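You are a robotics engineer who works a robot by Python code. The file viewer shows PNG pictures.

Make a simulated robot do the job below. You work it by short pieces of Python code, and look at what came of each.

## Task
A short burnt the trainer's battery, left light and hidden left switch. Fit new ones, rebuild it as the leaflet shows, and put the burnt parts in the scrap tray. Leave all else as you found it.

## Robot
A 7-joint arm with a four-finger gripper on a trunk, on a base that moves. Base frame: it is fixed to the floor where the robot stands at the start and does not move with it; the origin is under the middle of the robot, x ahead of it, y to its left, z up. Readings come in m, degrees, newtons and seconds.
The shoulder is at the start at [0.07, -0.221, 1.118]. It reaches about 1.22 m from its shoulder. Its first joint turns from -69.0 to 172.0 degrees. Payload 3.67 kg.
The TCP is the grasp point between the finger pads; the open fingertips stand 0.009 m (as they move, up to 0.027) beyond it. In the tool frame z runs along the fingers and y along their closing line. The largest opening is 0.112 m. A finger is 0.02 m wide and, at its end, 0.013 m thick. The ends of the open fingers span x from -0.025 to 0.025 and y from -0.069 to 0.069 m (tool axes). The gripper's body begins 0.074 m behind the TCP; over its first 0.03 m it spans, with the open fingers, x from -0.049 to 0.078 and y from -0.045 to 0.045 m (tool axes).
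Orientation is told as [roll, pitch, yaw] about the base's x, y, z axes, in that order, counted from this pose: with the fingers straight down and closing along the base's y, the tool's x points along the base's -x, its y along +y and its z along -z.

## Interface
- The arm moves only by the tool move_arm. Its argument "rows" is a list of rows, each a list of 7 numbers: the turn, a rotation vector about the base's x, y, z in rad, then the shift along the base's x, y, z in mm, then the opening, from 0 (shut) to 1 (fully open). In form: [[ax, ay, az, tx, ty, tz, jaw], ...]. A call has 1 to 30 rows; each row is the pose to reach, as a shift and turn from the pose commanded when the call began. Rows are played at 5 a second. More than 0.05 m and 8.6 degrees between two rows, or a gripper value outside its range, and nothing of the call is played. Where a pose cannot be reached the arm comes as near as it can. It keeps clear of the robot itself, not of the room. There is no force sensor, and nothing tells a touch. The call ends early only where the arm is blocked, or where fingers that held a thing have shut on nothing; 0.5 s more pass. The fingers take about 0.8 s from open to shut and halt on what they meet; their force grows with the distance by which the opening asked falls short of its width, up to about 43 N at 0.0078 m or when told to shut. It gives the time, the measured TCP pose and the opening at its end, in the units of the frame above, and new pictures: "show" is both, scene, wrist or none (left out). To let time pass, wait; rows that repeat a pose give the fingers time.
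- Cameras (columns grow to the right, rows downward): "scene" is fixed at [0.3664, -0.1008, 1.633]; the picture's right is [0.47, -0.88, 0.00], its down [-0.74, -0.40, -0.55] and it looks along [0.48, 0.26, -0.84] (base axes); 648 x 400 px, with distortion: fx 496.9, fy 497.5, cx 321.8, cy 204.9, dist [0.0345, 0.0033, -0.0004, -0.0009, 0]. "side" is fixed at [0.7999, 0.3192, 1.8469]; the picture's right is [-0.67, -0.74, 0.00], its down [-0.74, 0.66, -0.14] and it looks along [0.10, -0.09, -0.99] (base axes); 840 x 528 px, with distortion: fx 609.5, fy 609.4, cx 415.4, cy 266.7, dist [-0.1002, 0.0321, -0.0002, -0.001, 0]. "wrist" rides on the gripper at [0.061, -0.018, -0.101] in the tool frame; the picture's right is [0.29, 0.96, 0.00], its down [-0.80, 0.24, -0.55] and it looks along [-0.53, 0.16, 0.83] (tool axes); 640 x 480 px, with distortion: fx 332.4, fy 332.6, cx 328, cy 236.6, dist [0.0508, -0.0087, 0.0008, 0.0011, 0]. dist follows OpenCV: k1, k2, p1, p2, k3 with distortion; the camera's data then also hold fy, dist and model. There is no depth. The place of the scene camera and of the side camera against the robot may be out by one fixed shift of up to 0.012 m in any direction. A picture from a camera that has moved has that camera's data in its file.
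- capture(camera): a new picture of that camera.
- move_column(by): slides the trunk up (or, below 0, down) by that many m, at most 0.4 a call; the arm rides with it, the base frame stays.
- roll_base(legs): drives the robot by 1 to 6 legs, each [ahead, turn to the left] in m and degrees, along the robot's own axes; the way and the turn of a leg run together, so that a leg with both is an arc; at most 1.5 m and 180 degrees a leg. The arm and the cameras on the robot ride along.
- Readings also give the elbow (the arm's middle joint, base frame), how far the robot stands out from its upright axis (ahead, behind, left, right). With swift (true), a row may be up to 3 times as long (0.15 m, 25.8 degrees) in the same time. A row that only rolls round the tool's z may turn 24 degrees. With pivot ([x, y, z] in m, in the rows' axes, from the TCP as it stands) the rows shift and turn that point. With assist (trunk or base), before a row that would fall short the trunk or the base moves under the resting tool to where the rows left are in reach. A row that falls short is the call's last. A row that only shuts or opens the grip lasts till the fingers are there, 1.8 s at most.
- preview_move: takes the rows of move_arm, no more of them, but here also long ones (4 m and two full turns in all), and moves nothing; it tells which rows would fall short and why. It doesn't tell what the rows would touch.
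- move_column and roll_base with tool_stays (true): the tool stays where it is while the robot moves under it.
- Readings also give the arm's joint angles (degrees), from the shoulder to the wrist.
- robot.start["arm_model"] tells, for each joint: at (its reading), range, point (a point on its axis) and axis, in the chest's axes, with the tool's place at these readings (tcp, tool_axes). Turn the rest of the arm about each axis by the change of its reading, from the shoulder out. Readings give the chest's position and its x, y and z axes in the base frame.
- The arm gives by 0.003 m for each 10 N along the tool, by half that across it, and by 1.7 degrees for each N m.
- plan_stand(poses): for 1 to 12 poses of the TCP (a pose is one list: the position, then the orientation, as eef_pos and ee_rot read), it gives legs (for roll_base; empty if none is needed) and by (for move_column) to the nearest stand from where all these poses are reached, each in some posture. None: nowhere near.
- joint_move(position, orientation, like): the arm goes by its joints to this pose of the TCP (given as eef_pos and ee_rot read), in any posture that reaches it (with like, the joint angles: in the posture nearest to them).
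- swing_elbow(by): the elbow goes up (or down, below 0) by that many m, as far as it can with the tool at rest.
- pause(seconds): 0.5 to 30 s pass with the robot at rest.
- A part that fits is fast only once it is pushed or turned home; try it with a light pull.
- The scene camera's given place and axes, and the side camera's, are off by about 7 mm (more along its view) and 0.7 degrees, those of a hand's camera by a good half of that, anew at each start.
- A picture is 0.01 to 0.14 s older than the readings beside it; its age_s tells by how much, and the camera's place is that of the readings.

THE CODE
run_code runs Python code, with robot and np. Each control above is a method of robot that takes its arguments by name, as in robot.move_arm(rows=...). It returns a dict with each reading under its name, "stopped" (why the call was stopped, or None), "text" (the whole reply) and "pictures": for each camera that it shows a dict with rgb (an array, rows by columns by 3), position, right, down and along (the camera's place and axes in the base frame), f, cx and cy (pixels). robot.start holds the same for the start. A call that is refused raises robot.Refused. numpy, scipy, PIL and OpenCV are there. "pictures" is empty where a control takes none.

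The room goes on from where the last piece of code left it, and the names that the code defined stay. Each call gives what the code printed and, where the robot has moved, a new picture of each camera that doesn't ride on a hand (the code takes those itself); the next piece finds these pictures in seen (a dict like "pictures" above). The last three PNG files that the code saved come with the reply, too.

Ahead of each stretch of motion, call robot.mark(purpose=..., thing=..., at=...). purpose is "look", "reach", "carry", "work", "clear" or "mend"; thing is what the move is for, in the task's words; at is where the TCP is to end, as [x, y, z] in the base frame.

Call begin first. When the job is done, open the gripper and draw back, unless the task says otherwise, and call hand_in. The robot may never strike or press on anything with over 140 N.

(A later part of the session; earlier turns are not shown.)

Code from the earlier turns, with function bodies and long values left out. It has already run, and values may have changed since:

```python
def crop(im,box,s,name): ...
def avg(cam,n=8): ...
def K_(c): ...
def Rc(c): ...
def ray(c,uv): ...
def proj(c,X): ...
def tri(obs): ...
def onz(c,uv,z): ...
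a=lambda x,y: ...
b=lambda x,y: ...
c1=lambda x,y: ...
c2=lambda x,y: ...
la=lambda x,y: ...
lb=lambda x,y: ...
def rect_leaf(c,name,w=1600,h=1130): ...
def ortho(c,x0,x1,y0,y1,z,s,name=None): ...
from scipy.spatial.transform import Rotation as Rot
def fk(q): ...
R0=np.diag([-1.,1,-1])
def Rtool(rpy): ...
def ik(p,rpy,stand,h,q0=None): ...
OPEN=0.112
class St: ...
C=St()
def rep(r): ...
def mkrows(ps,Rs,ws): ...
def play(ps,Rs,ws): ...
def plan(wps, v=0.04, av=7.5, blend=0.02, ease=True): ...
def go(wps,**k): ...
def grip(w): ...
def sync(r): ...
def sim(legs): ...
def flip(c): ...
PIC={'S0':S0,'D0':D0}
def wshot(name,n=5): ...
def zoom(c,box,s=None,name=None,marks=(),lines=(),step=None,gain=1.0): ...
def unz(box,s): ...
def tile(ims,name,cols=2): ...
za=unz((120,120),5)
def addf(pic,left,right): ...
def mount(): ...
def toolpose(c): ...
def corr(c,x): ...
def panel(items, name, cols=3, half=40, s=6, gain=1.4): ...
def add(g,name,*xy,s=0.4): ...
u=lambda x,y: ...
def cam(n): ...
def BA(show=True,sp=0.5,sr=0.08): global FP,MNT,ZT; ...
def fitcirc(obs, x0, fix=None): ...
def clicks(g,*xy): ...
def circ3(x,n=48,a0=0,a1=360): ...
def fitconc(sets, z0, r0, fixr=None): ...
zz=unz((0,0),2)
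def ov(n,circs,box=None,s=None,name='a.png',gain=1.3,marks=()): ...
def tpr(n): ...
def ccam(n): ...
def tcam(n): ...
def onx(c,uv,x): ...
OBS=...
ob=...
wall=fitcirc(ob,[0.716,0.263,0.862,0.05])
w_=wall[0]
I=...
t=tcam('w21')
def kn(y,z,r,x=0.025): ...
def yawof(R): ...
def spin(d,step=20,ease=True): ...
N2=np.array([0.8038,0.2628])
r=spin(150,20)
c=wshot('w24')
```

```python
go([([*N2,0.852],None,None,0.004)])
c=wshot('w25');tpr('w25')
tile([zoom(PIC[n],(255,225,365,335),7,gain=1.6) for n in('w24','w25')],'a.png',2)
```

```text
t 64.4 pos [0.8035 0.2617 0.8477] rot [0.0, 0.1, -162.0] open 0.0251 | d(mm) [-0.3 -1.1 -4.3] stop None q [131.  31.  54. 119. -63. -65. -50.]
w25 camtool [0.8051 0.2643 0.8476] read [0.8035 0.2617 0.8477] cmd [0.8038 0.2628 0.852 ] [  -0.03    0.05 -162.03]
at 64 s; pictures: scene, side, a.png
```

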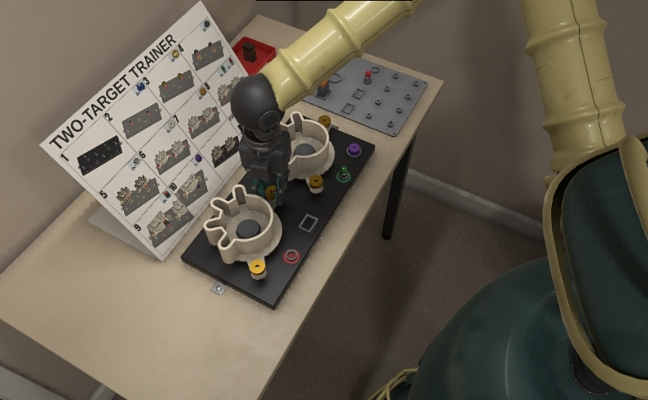

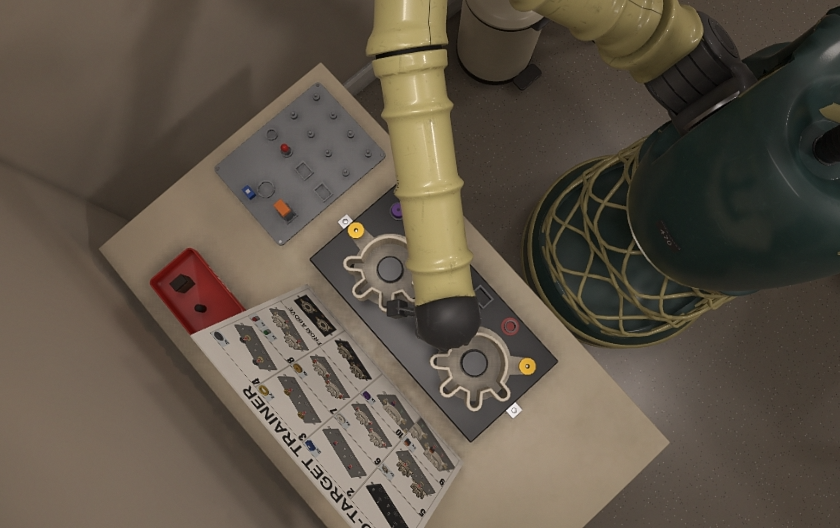

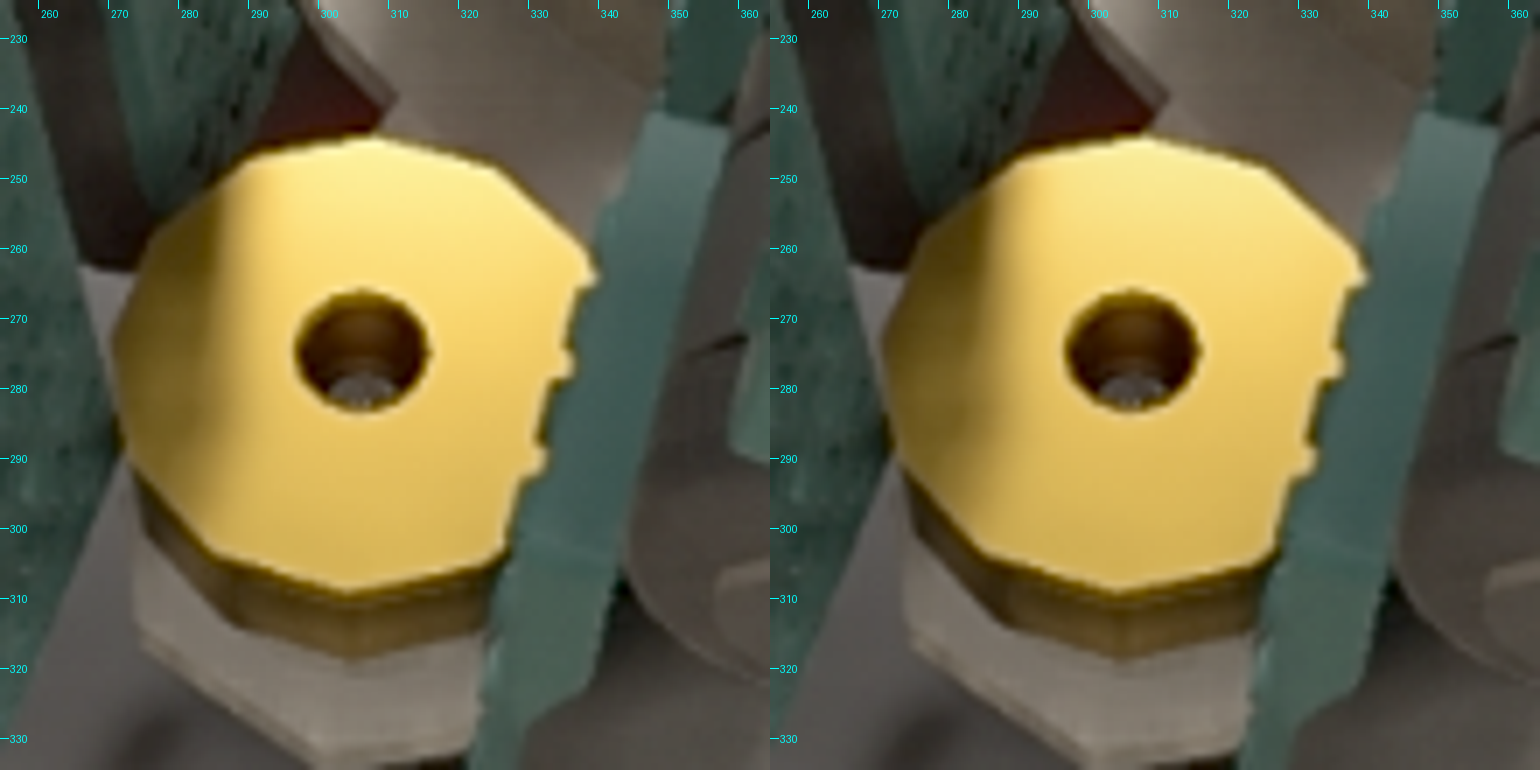

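```python
r=spin(122,20);print(r['elbow'])
c=wshot('w26');tpr('w26')
tile([zoom(PIC[n],(255,225,365,335),7,gain=1.6) for n in('w25','w26')],'a.png',2)
zoom(c,(0,0,640,480),2,'b.png',gain=1.3);print(r['text'])
```

```text
t 66.2 pos [0.8034 0.2618 0.8482] rot [-0.1, -0.2, -40.2] open 0.0251 | d(mm) [-0.4 -1.  -3.8] stop None q [ 119.   37.   69.  119.  -71.  -77. -167.]
   yaw lag -0.2
[1.205, 0.011, 1.1672]
w26 camtool [0.8023 0.2638 0.8475] read [0.8034 0.2618 0.8482] cmd [0.8038 0.2628 0.852 ] [ -0.01  -0.31 -40.15]
clock: 66.2
eef_pos: [0.8034, 0.2618, 0.8482]
ee_rot: [-0.1, -0.2, -40.2]
opening: 0.0251
joint angles: [119.1, 36.9, 68.6, 118.8, -70.8, -77.1, -167.4]
elbow: [1.205, 0.011, 1.1672]
joints allow a turn about the tool's z of: [360.0, 0.0]
trunk travel left (down, up): [-0.415, 0.425]
robot x, y, heading: [0.6096, -0.3161, 77.4]
stands out: [0.664, 0.28, 0.3, 0.595]
chest position: [0.6081, -0.3182, 0.9671]
chest axes: [[0.2222, 0.975, -0.0005], [-0.975, 0.2222, 0.0004], [0.0005, 0.0004, 1.0]]
at 66 s; pictures: scene, side, a.png, b.png
```

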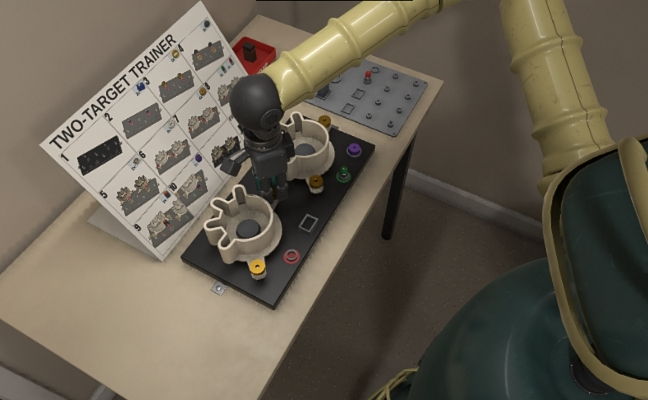

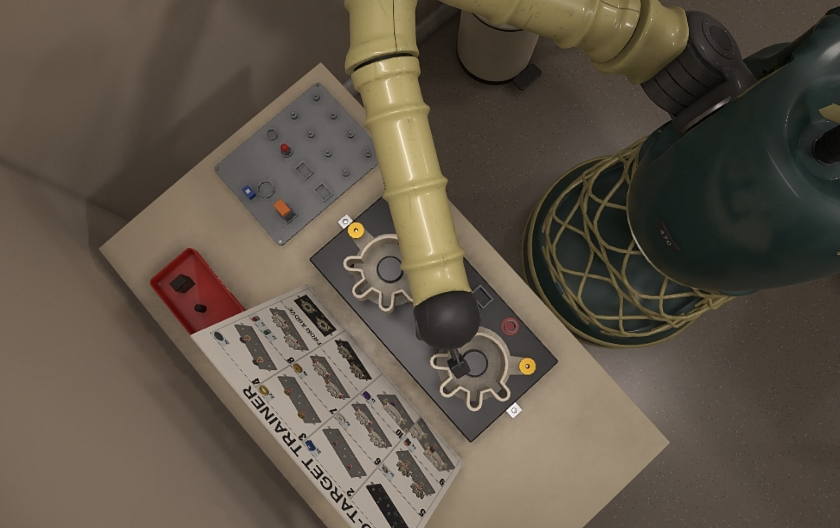

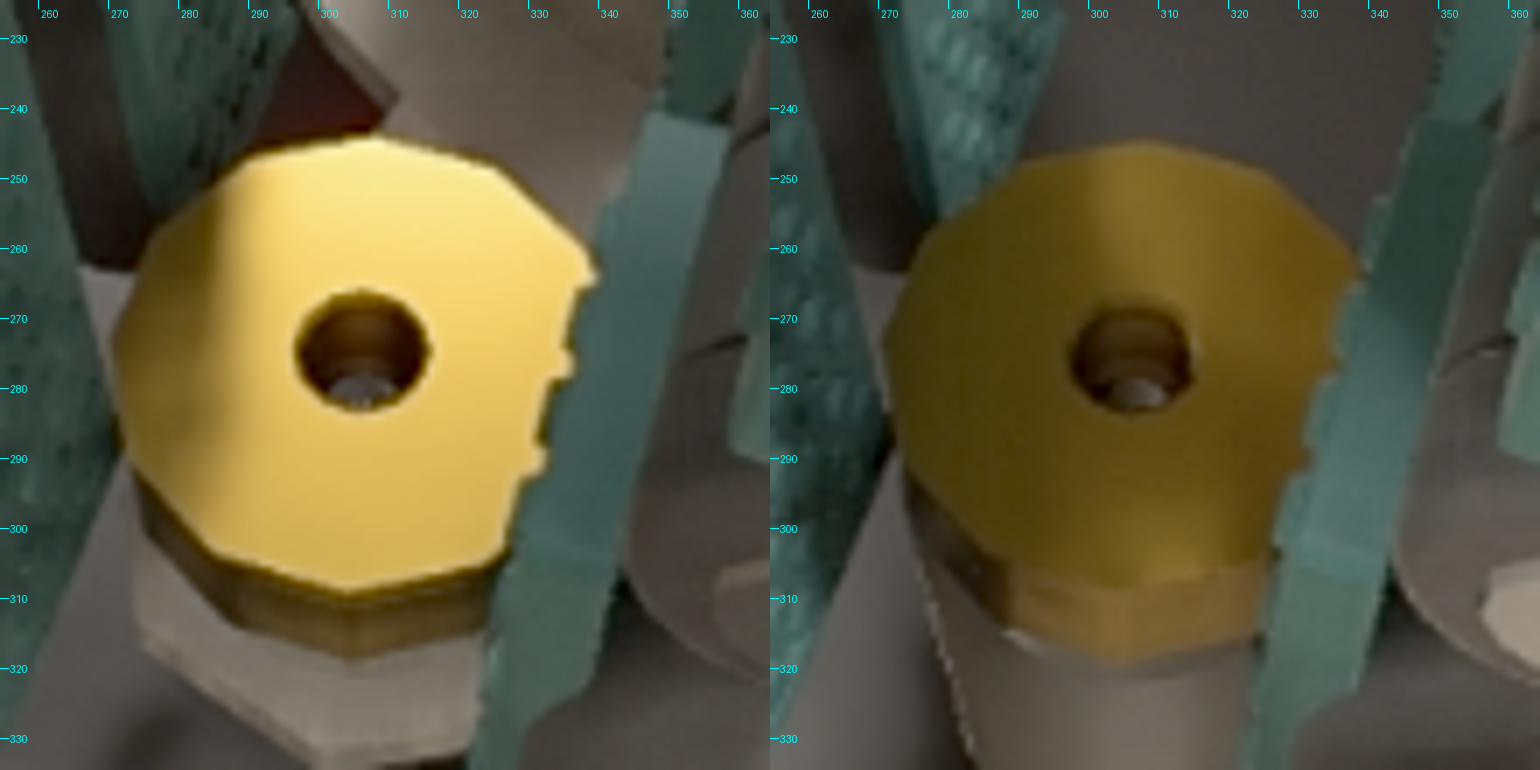

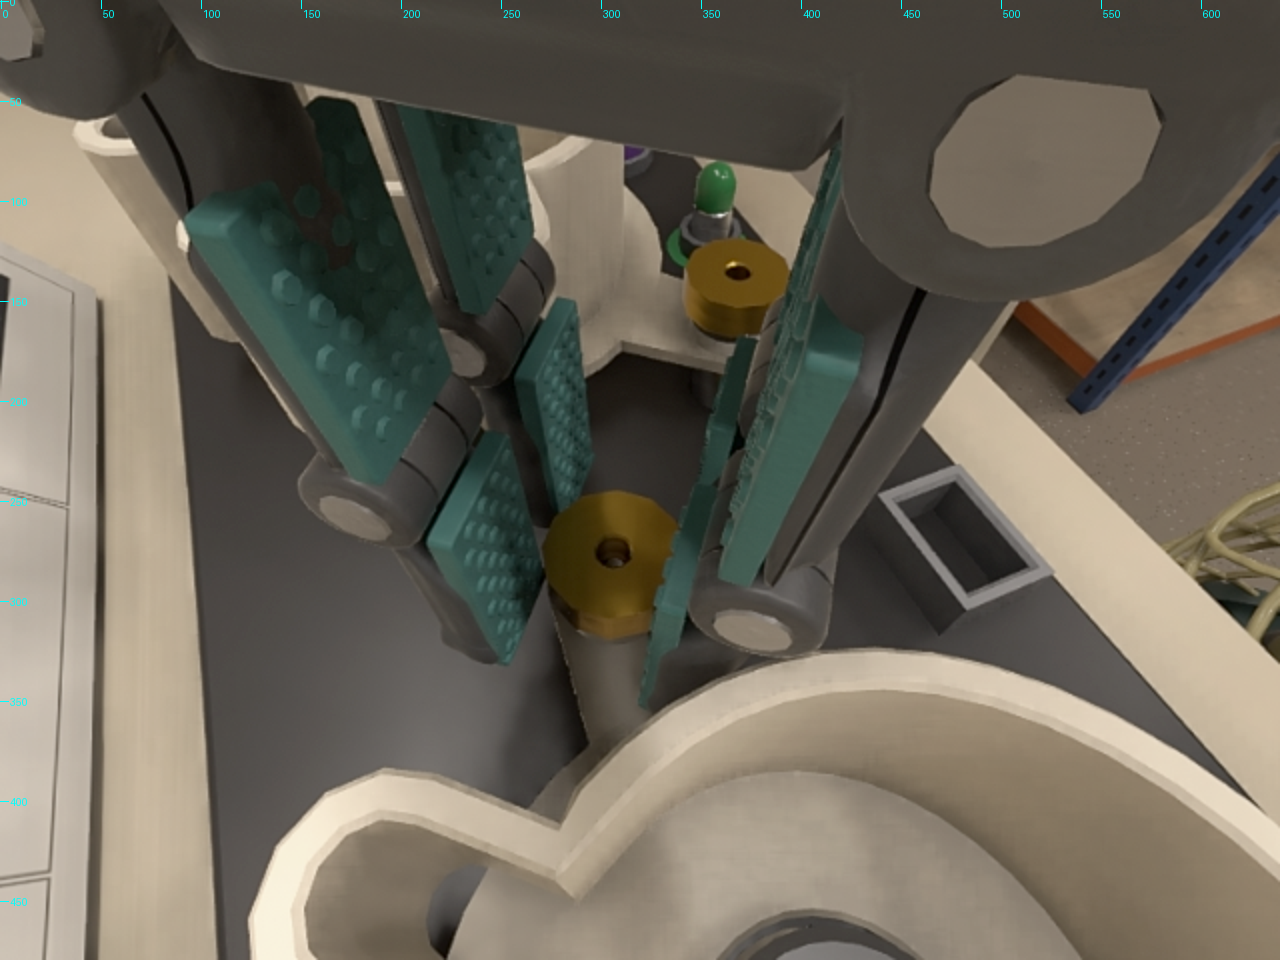

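```python
tile([zoom(PIC[n],(286,252,326,328),10,gain=2.0) for n in('w17','w21','w22','w23','w24','w26')],'a.png',6)
tile([zoom(PIC[n],(220,100,560,480),3,gain=1.3) for n in('w22','w26')],'b.png',2)
```

```text
at 66 s; pictures: none, as the robot has not moved
```

View /workdir/runs/start0/a.png

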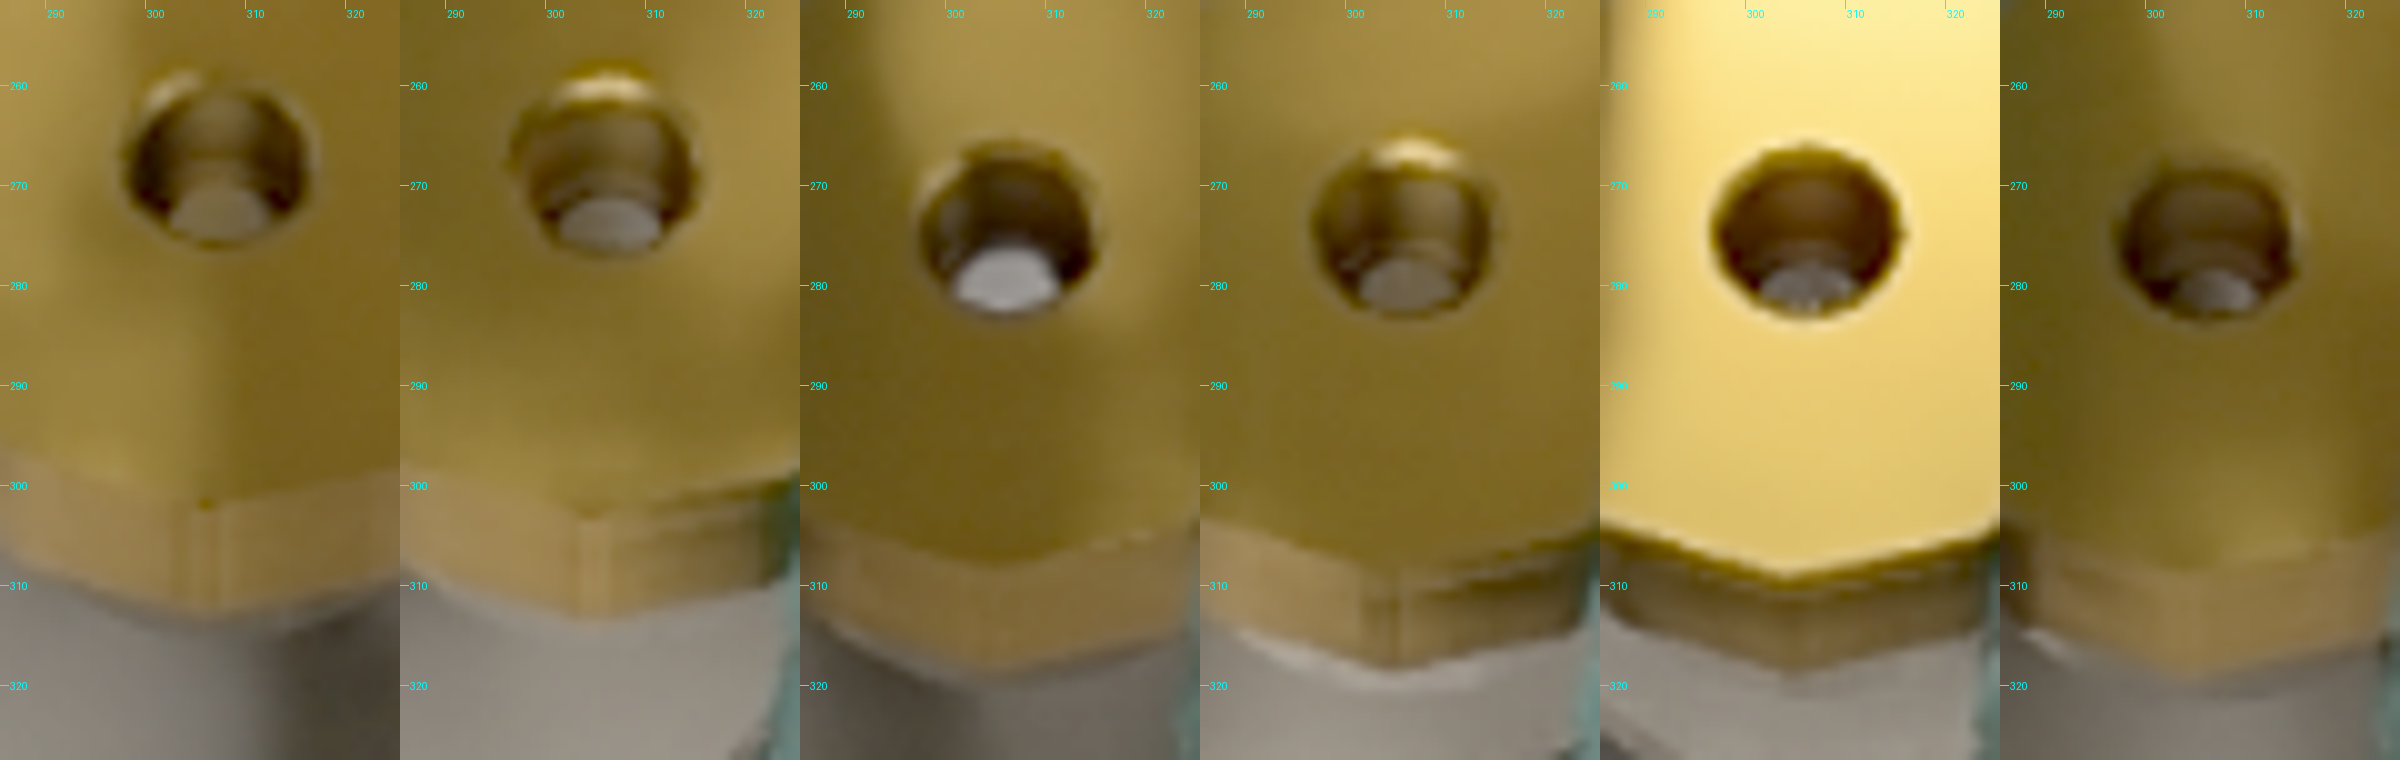

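View /workdir/runs/start0/b.png

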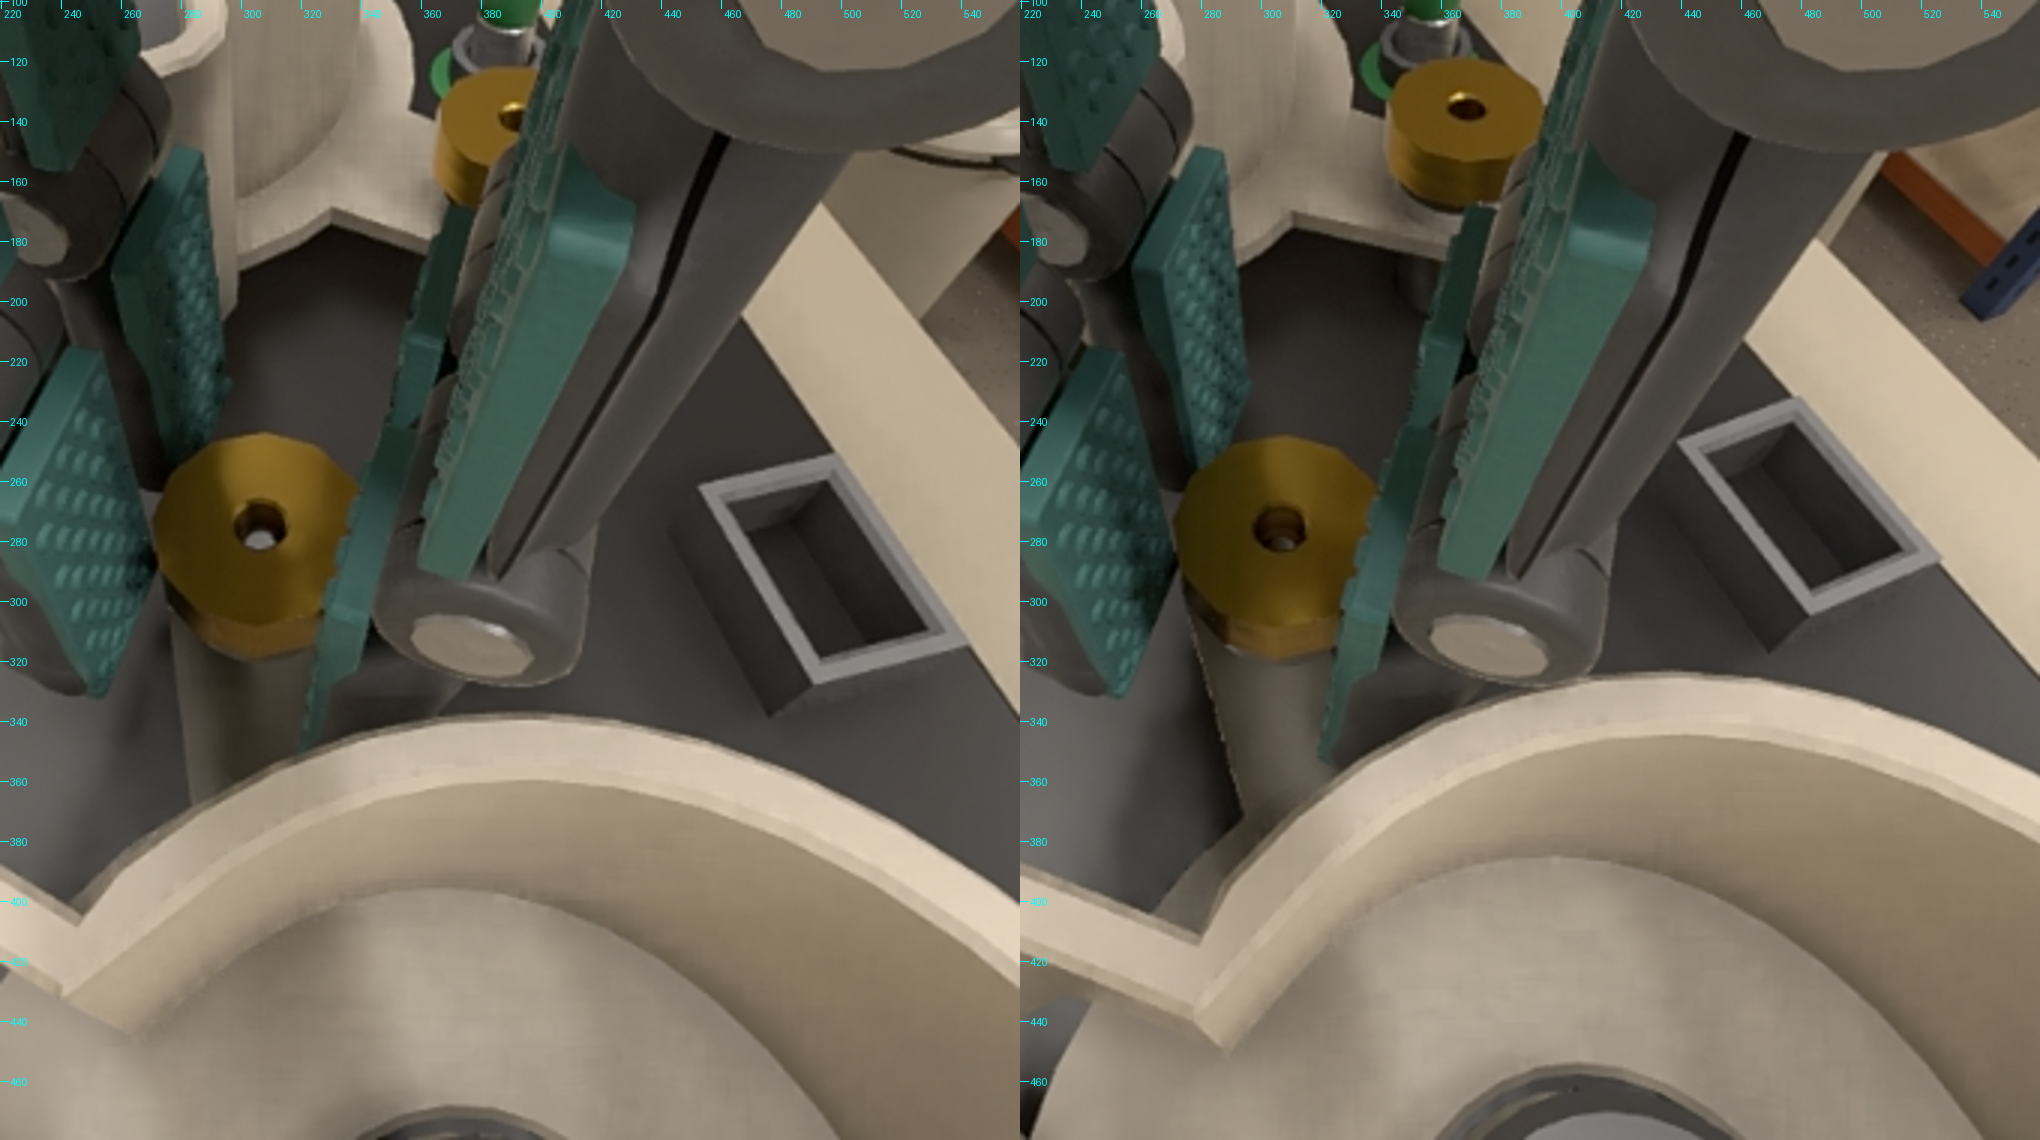

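```python
def seq(items):
    # items: ('z',z) ('w',width) ('s',deg[,step]) played in one call
    rows=[];z=C.p[2];w=C.w;a_=0.
    def row(): rows.append([0,0,float(np.radians(a_)),0,0,float((z-C.p[2])*1000),float(w/OPEN)])
    for it in items:
        if it[0]=='z': z=it[1];row()
        elif it[0]=='w': w=it[1];row()
        elif it[0]=='zs': z=it[1];a_+=it[2];row()
        else:
            d=it[1];step=it[2] if len(it)>2 else 23
            n=int(np.ceil(abs(d)/step+0.8));wt=np.ones(n)
            if n>=3: wt[0]=wt[-1]=0.6
            for x in wt/wt.sum()*d: a_+=x;row()
    r=robot.move_arm(rows=rows);C.R=Rot.from_euler('z',a_,degrees=True).as_matrix()@C.R;C.p=np.array([*C.p[:2],z]);C.w=w;rep(r)
    C.lag=round((r['ee_rot'][2]-yawof(C.R)+180)%360-180,2);print('   yaw lag',C.lag)
    if r['stopped']: print(r['text'])
    return r
seq([('z',0.848),('w',0.030),('s',-360),('w',0)])
c=wshot('w27');tpr('w27')
seq([('zs',0.8515,8),('s',172)])
c=wshot('w28');tpr('w28')
tile([zoom(PIC[n],(255,225,365,335),6,gain=1.8) for n in('w26','w27','w28')],'a.png',3)
```

```text
t 71.0 pos [0.8031 0.2622 0.8474] rot [-0.2, 0.0, -40.6] open 0.0251 | d(mm) [-0.7 -0.6 -0.6] stop None q [157.  -6.  16. 119.  -2. -38. 136.]
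   yaw lag -0.6
w27 camtool [0.8039 0.2626 0.8489] read [0.8031 0.2622 0.8474] cmd [0.8038 0.2628 0.848 ] [ -0.17  -0.02 -40.46]
t 73.4 pos [0.8039 0.2629 0.8493] rot [-0.1, 0.1, 139.9] open 0.0251 | d(mm) [ 0.1  0.1 -2.2] stop None q [138.  26.  46. 119. -56. -58.   3.]
   yaw lag -0.1
w28 camtool [0.8049 0.2642 0.849 ] read [0.8039 0.2629 0.8493] cmd [0.8038 0.2628 0.8515] [ -0.03   0.11 139.84]
at 73 s; pictures: scene, side, a.png
```

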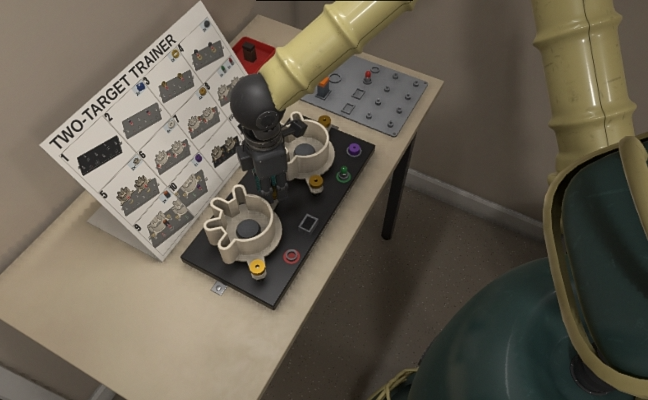

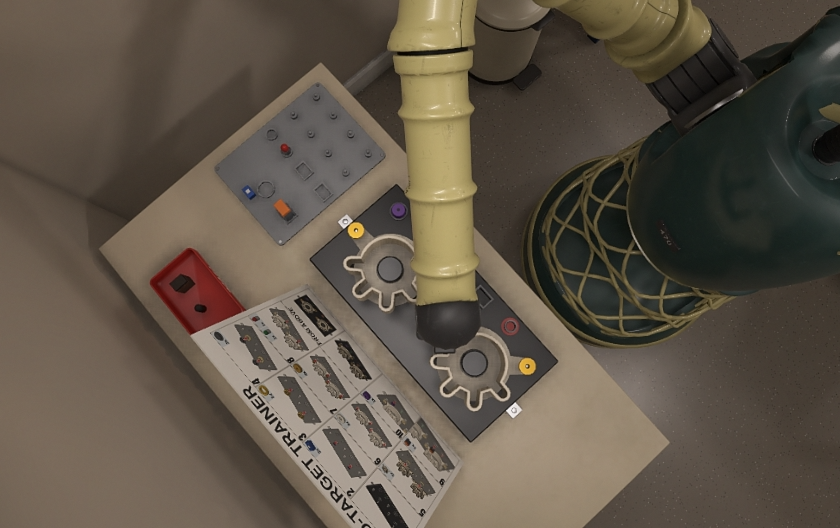

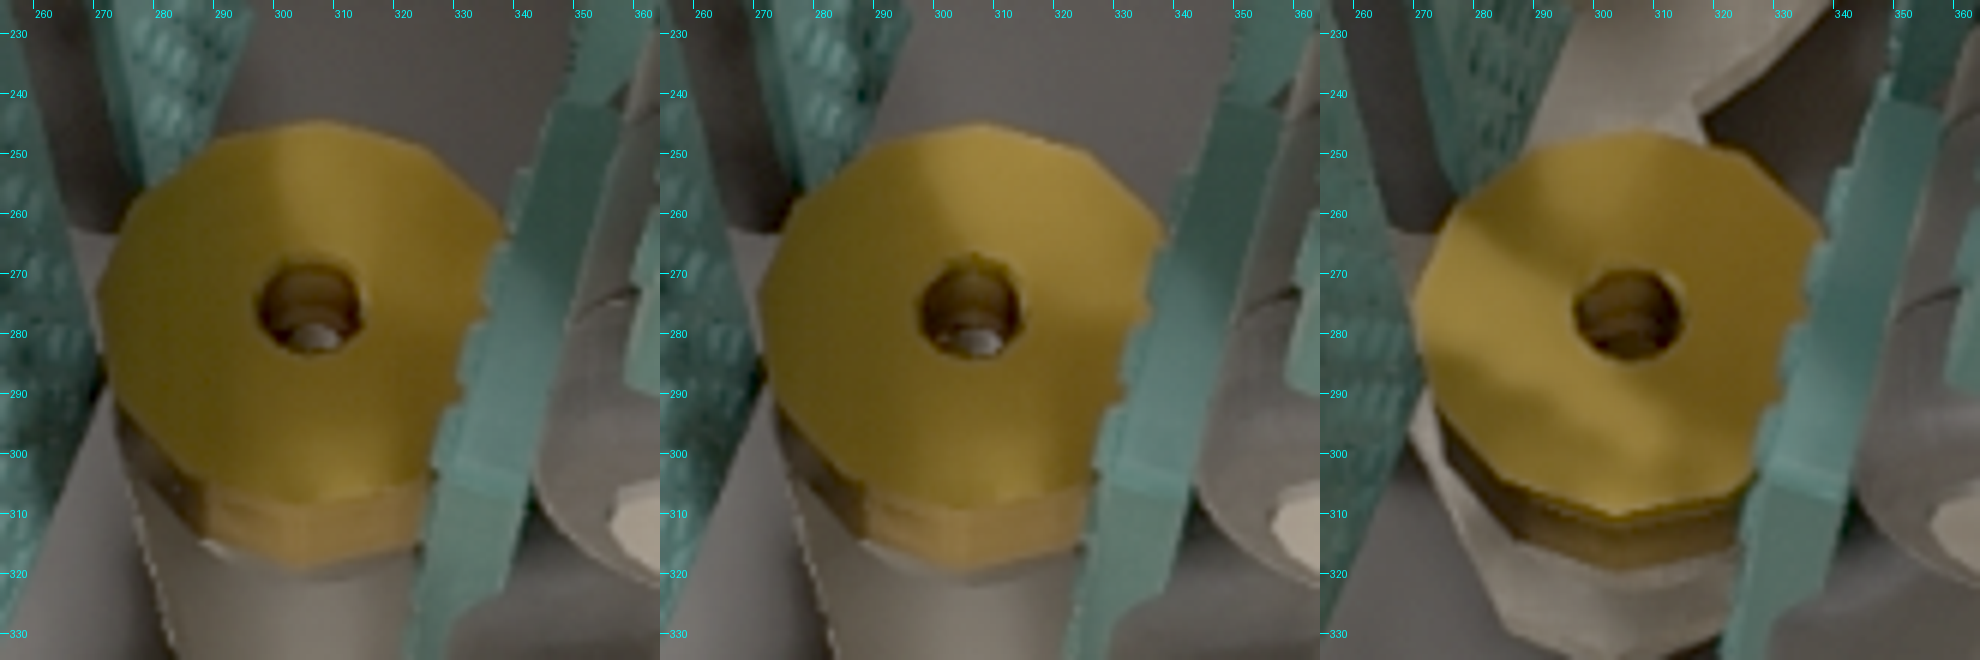

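```python
seq([('zs',0.853,8),('zs',0.8545,8)])
c=wshot('w29');tpr('w29')
tile([zoom(PIC[n],(255,225,365,335),6,gain=1.8) for n in('w27','w28','w29')],'a.png',3)
```

```text
t 74.1 pos [0.8039 0.2629 0.8494] rot [-0.1, 0.3, 155.7] open 0.0251 | d(mm) [ 0.1  0.1 -5.1] stop None q [136.  28.  48. 119. -59. -61. -11.]
   yaw lag -0.3
w29 camtool [0.805  0.2635 0.8487] read [0.8039 0.2629 0.8494] cmd [0.8038 0.2628 0.8545] [  0.08   0.21 155.91]
at 74 s; pictures: scene, side, a.png
```

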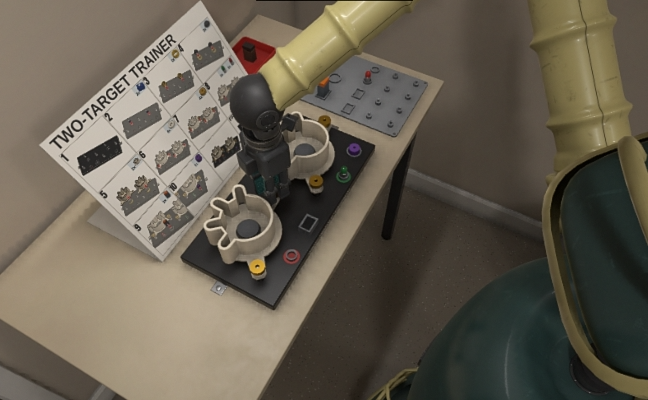

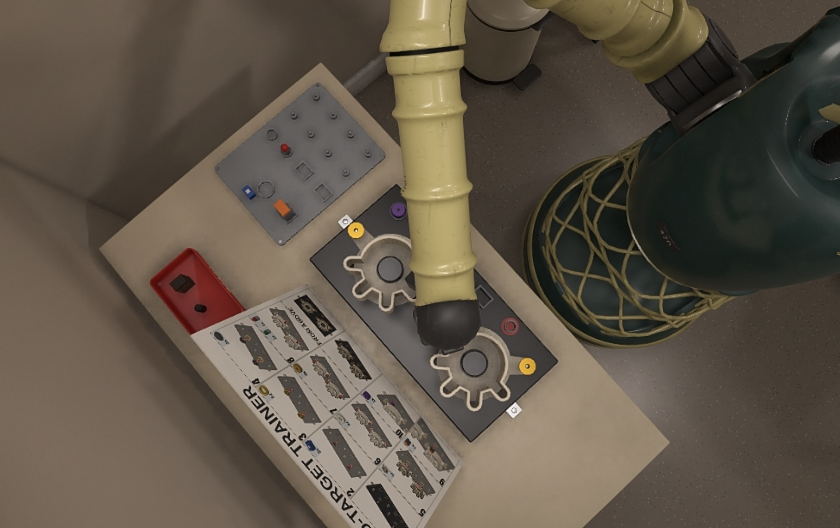

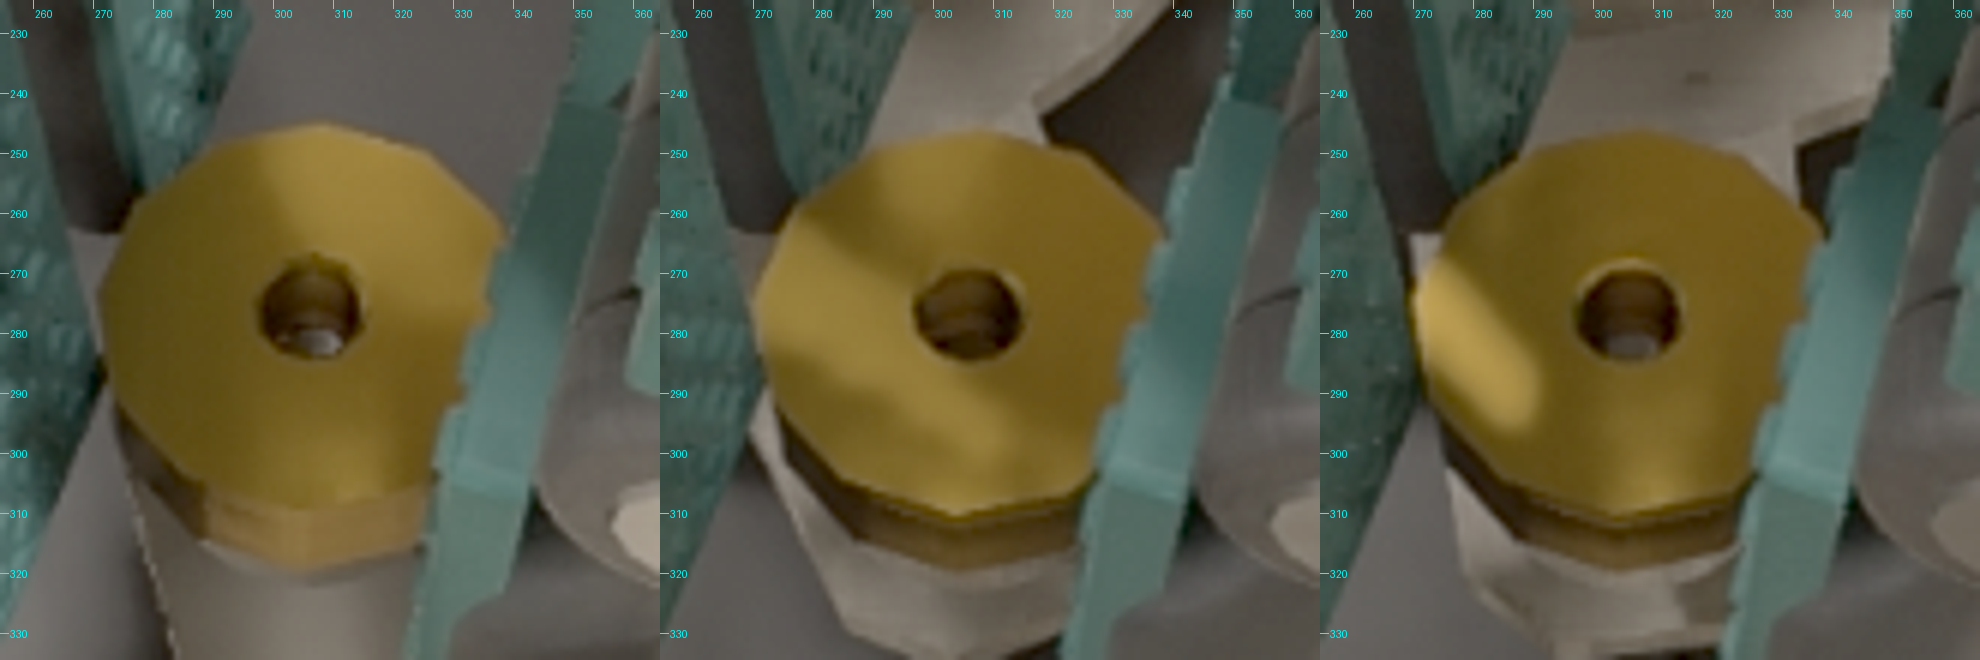

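```python
seq([('zs',0.8535,8),('s',156)])
c=wshot('w30');tpr('w30')
tile([zoom(PIC[n],(255,225,365,335),6,gain=1.8) for n in('w27','w29','w30')],'a.png',3)
```

```text
t 76.2 pos [0.8035 0.262  0.8496] rot [-0.1, -0.3, -40.2] open 0.0251 | d(mm) [-0.3 -0.8 -3.9] stop None q [ 119.   37.   70.  119.  -71.  -78. -167.]
   yaw lag -0.2
w30 camtool [0.8025 0.2635 0.8507] read [0.8035 0.262  0.8496] cmd [0.8038 0.2628 0.8535] [ -0.05  -0.32 -40.3 ]
at 76 s; pictures: scene, side, a.png
```

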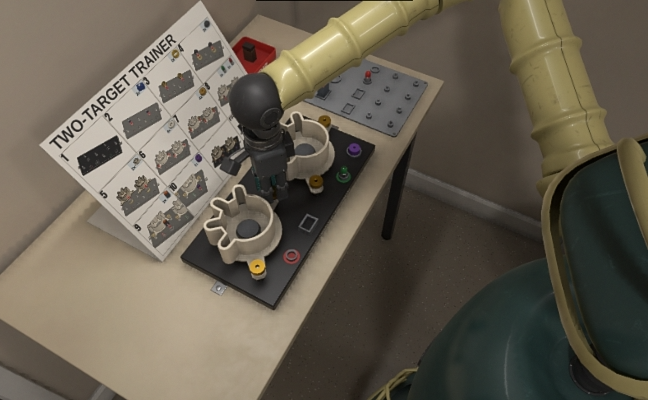

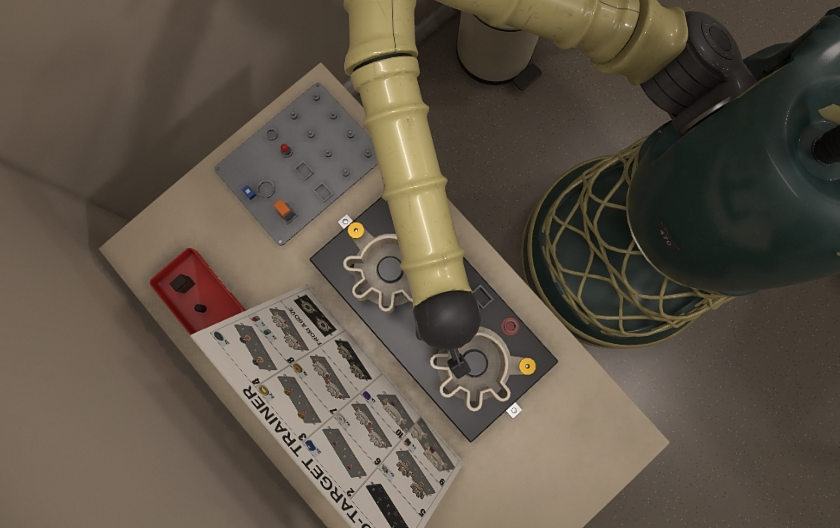

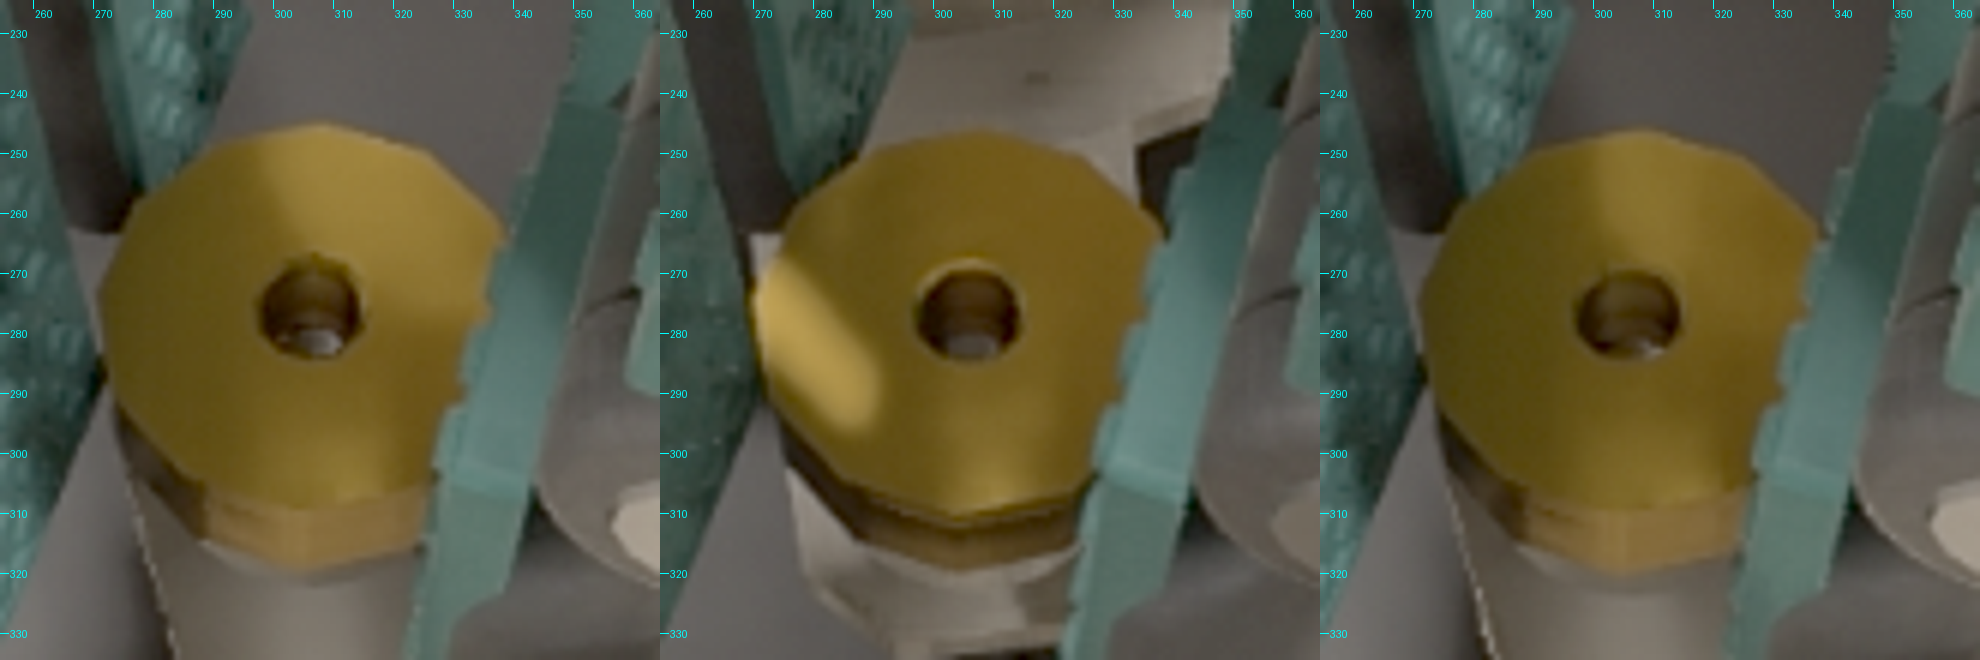

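```python
seq([('z',0.849),('w',0.030),('zs',0.847,-8),('s',-352),('w',0)])
c=wshot('w31');tpr('w31')
seq([('zs',0.851,8),('s',172)])
c=wshot('w32');tpr('w32')
if C.p[2]-C.last['eef_pos'][2]>0.0015:
    seq([('zs',0.8518,8),('s',172)])
c=wshot('w33');tpr('w33')
tile([zoom(PIC[n],(255,225,365,335),6,gain=1.8) for n in('w31','w32','w33')],'a.png',3)
```

```text
t 81.3 pos [0.8028 0.2616 0.8466] rot [-0.4, 0.0, -40.6] open 0.0251 | d(mm) [-1.  -1.2 -0.4] stop None q [156.  -4.  17. 119.  -6. -38. 139.]
   yaw lag -0.6
w31 camtool [0.8026 0.2638 0.847 ] read [0.8028 0.2616 0.8466] cmd [0.8038 0.2628 0.847 ] [ -0.32  -0.08 -40.45]
t 83.8 pos [0.8043 0.2625 0.8476] rot [-0.1, 0.3, 139.9] open 0.0251 | d(mm) [ 0.5 -0.3 -3.4] stop None q [137.  28.  47. 119. -58. -60.   4.]
   yaw lag -0.1
w32 camtool [0.8057 0.263  0.8486] read [0.8043 0.2625 0.8476] cmd [0.8038 0.2628 0.851 ] [ -0.1    0.2  139.74]
t 86.1 pos [0.804  0.2621 0.849 ] rot [0.0, -0.3, -40.3] open 0.0251 | d(mm) [ 0.2 -0.7 -2.8] stop None q [ 118.   37.   70.  119.  -71.  -78. -167.]
   yaw lag -0.3
w33 camtool [0.8026 0.2627 0.8487] read [0.804  0.2621 0.849 ] cmd [0.8038 0.2628 0.8518] [ -0.03  -0.3  -40.39]
at 86 s; pictures: scene, side, a.png
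```

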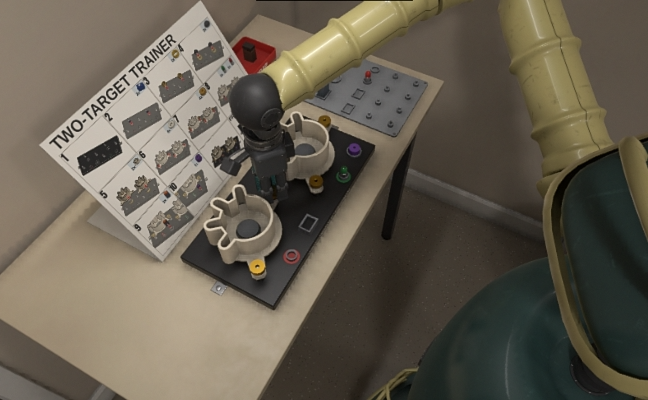

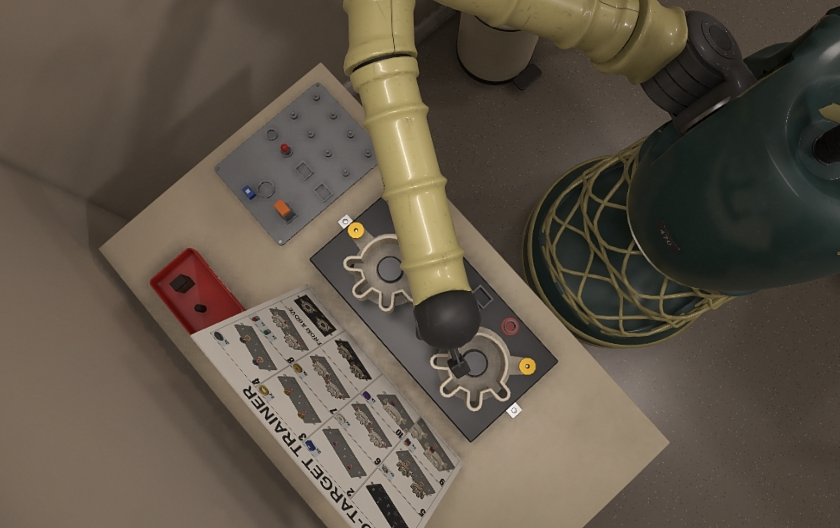

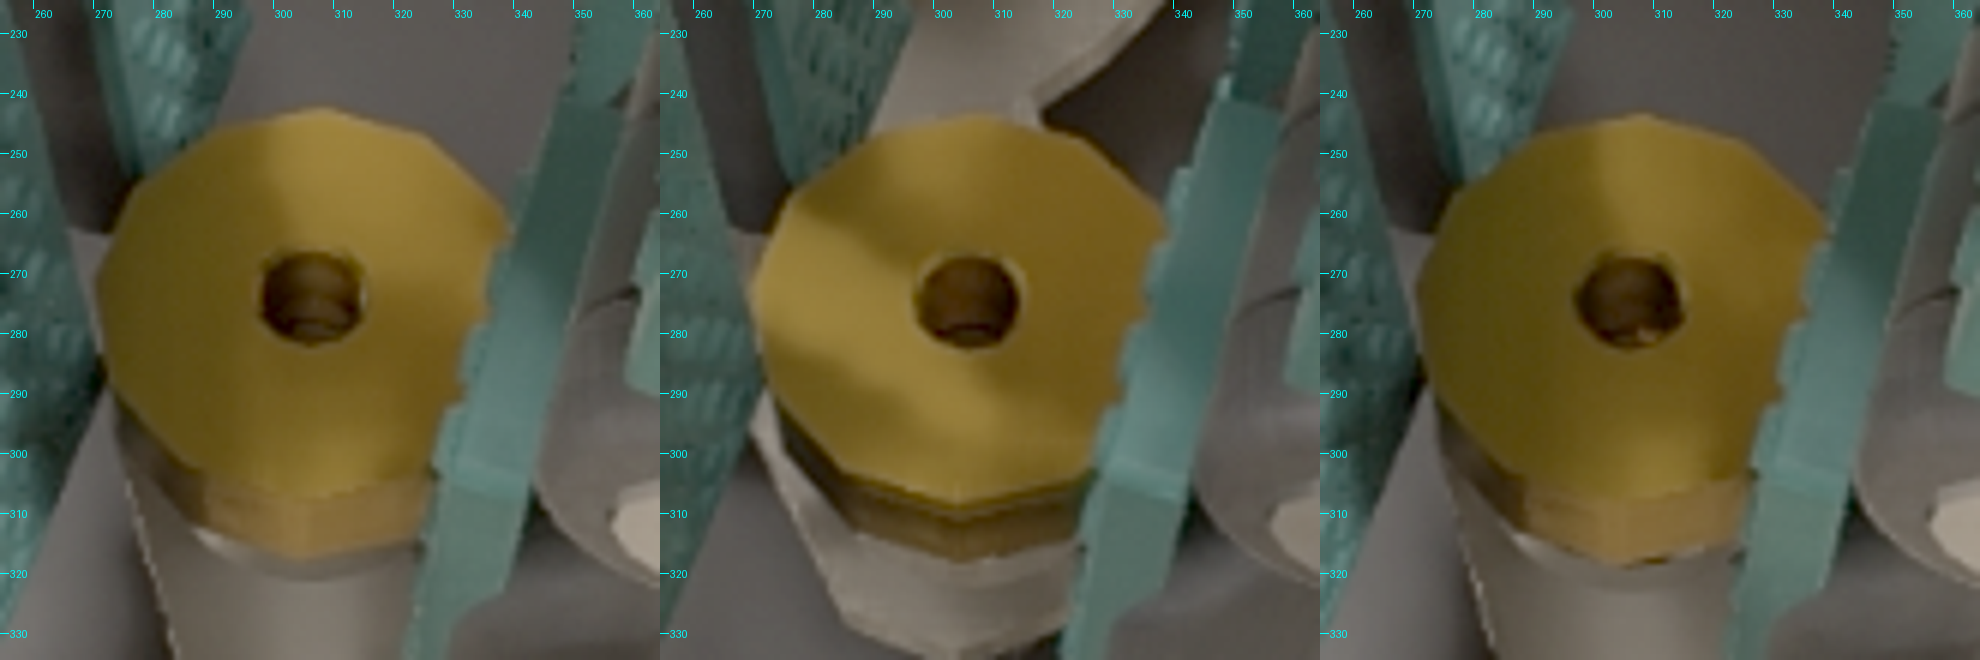

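```python
NP=[34]
def shot(n=3):
    k='w%d'%NP[0];NP[0]+=1;wshot(k,n);return k
def zlag(k):
    tp,_=toolpose(PIC[k]);return C.p[2]-(tp[2]+PIC[k]['tp'][2])/2
tot=1115;ks=[]
for i in range(3):
    seq([('z',0.848),('w',0.030),('s',-360),('w',0)])
    seq([('zs',0.853,8),('s',352)]);tot+=360
    k=shot();ks.append(k);print(k,tot,'zlag',zlag(k).round(4))
    if zlag(k)<0.0015: break
tile([zoom(PIC[n],(255,225,365,335),6,gain=1.8) for n in ks],'a.png',3)
```

```text
t 90.9 pos [0.8037 0.2607 0.8457] rot [-0.4, -0.3, -40.5] open 0.0251 | d(mm) [-0.1 -2.1 -2.3] stop None q [156.  -2.  18. 119.  -8. -38. 142.]
   yaw lag -0.5
t 94.9 pos [0.8055 0.2626 0.8523] rot [0.2, 0.2, -40.1] open 0.0251 | d(mm) [ 1.7 -0.2 -0.7] stop None q [ 118.   38.   71.  119.  -72.  -79. -167.]
   yaw lag -0.1
w34 1475 zlag 0.0002
at 95 s; pictures: scene, side, a.png
```

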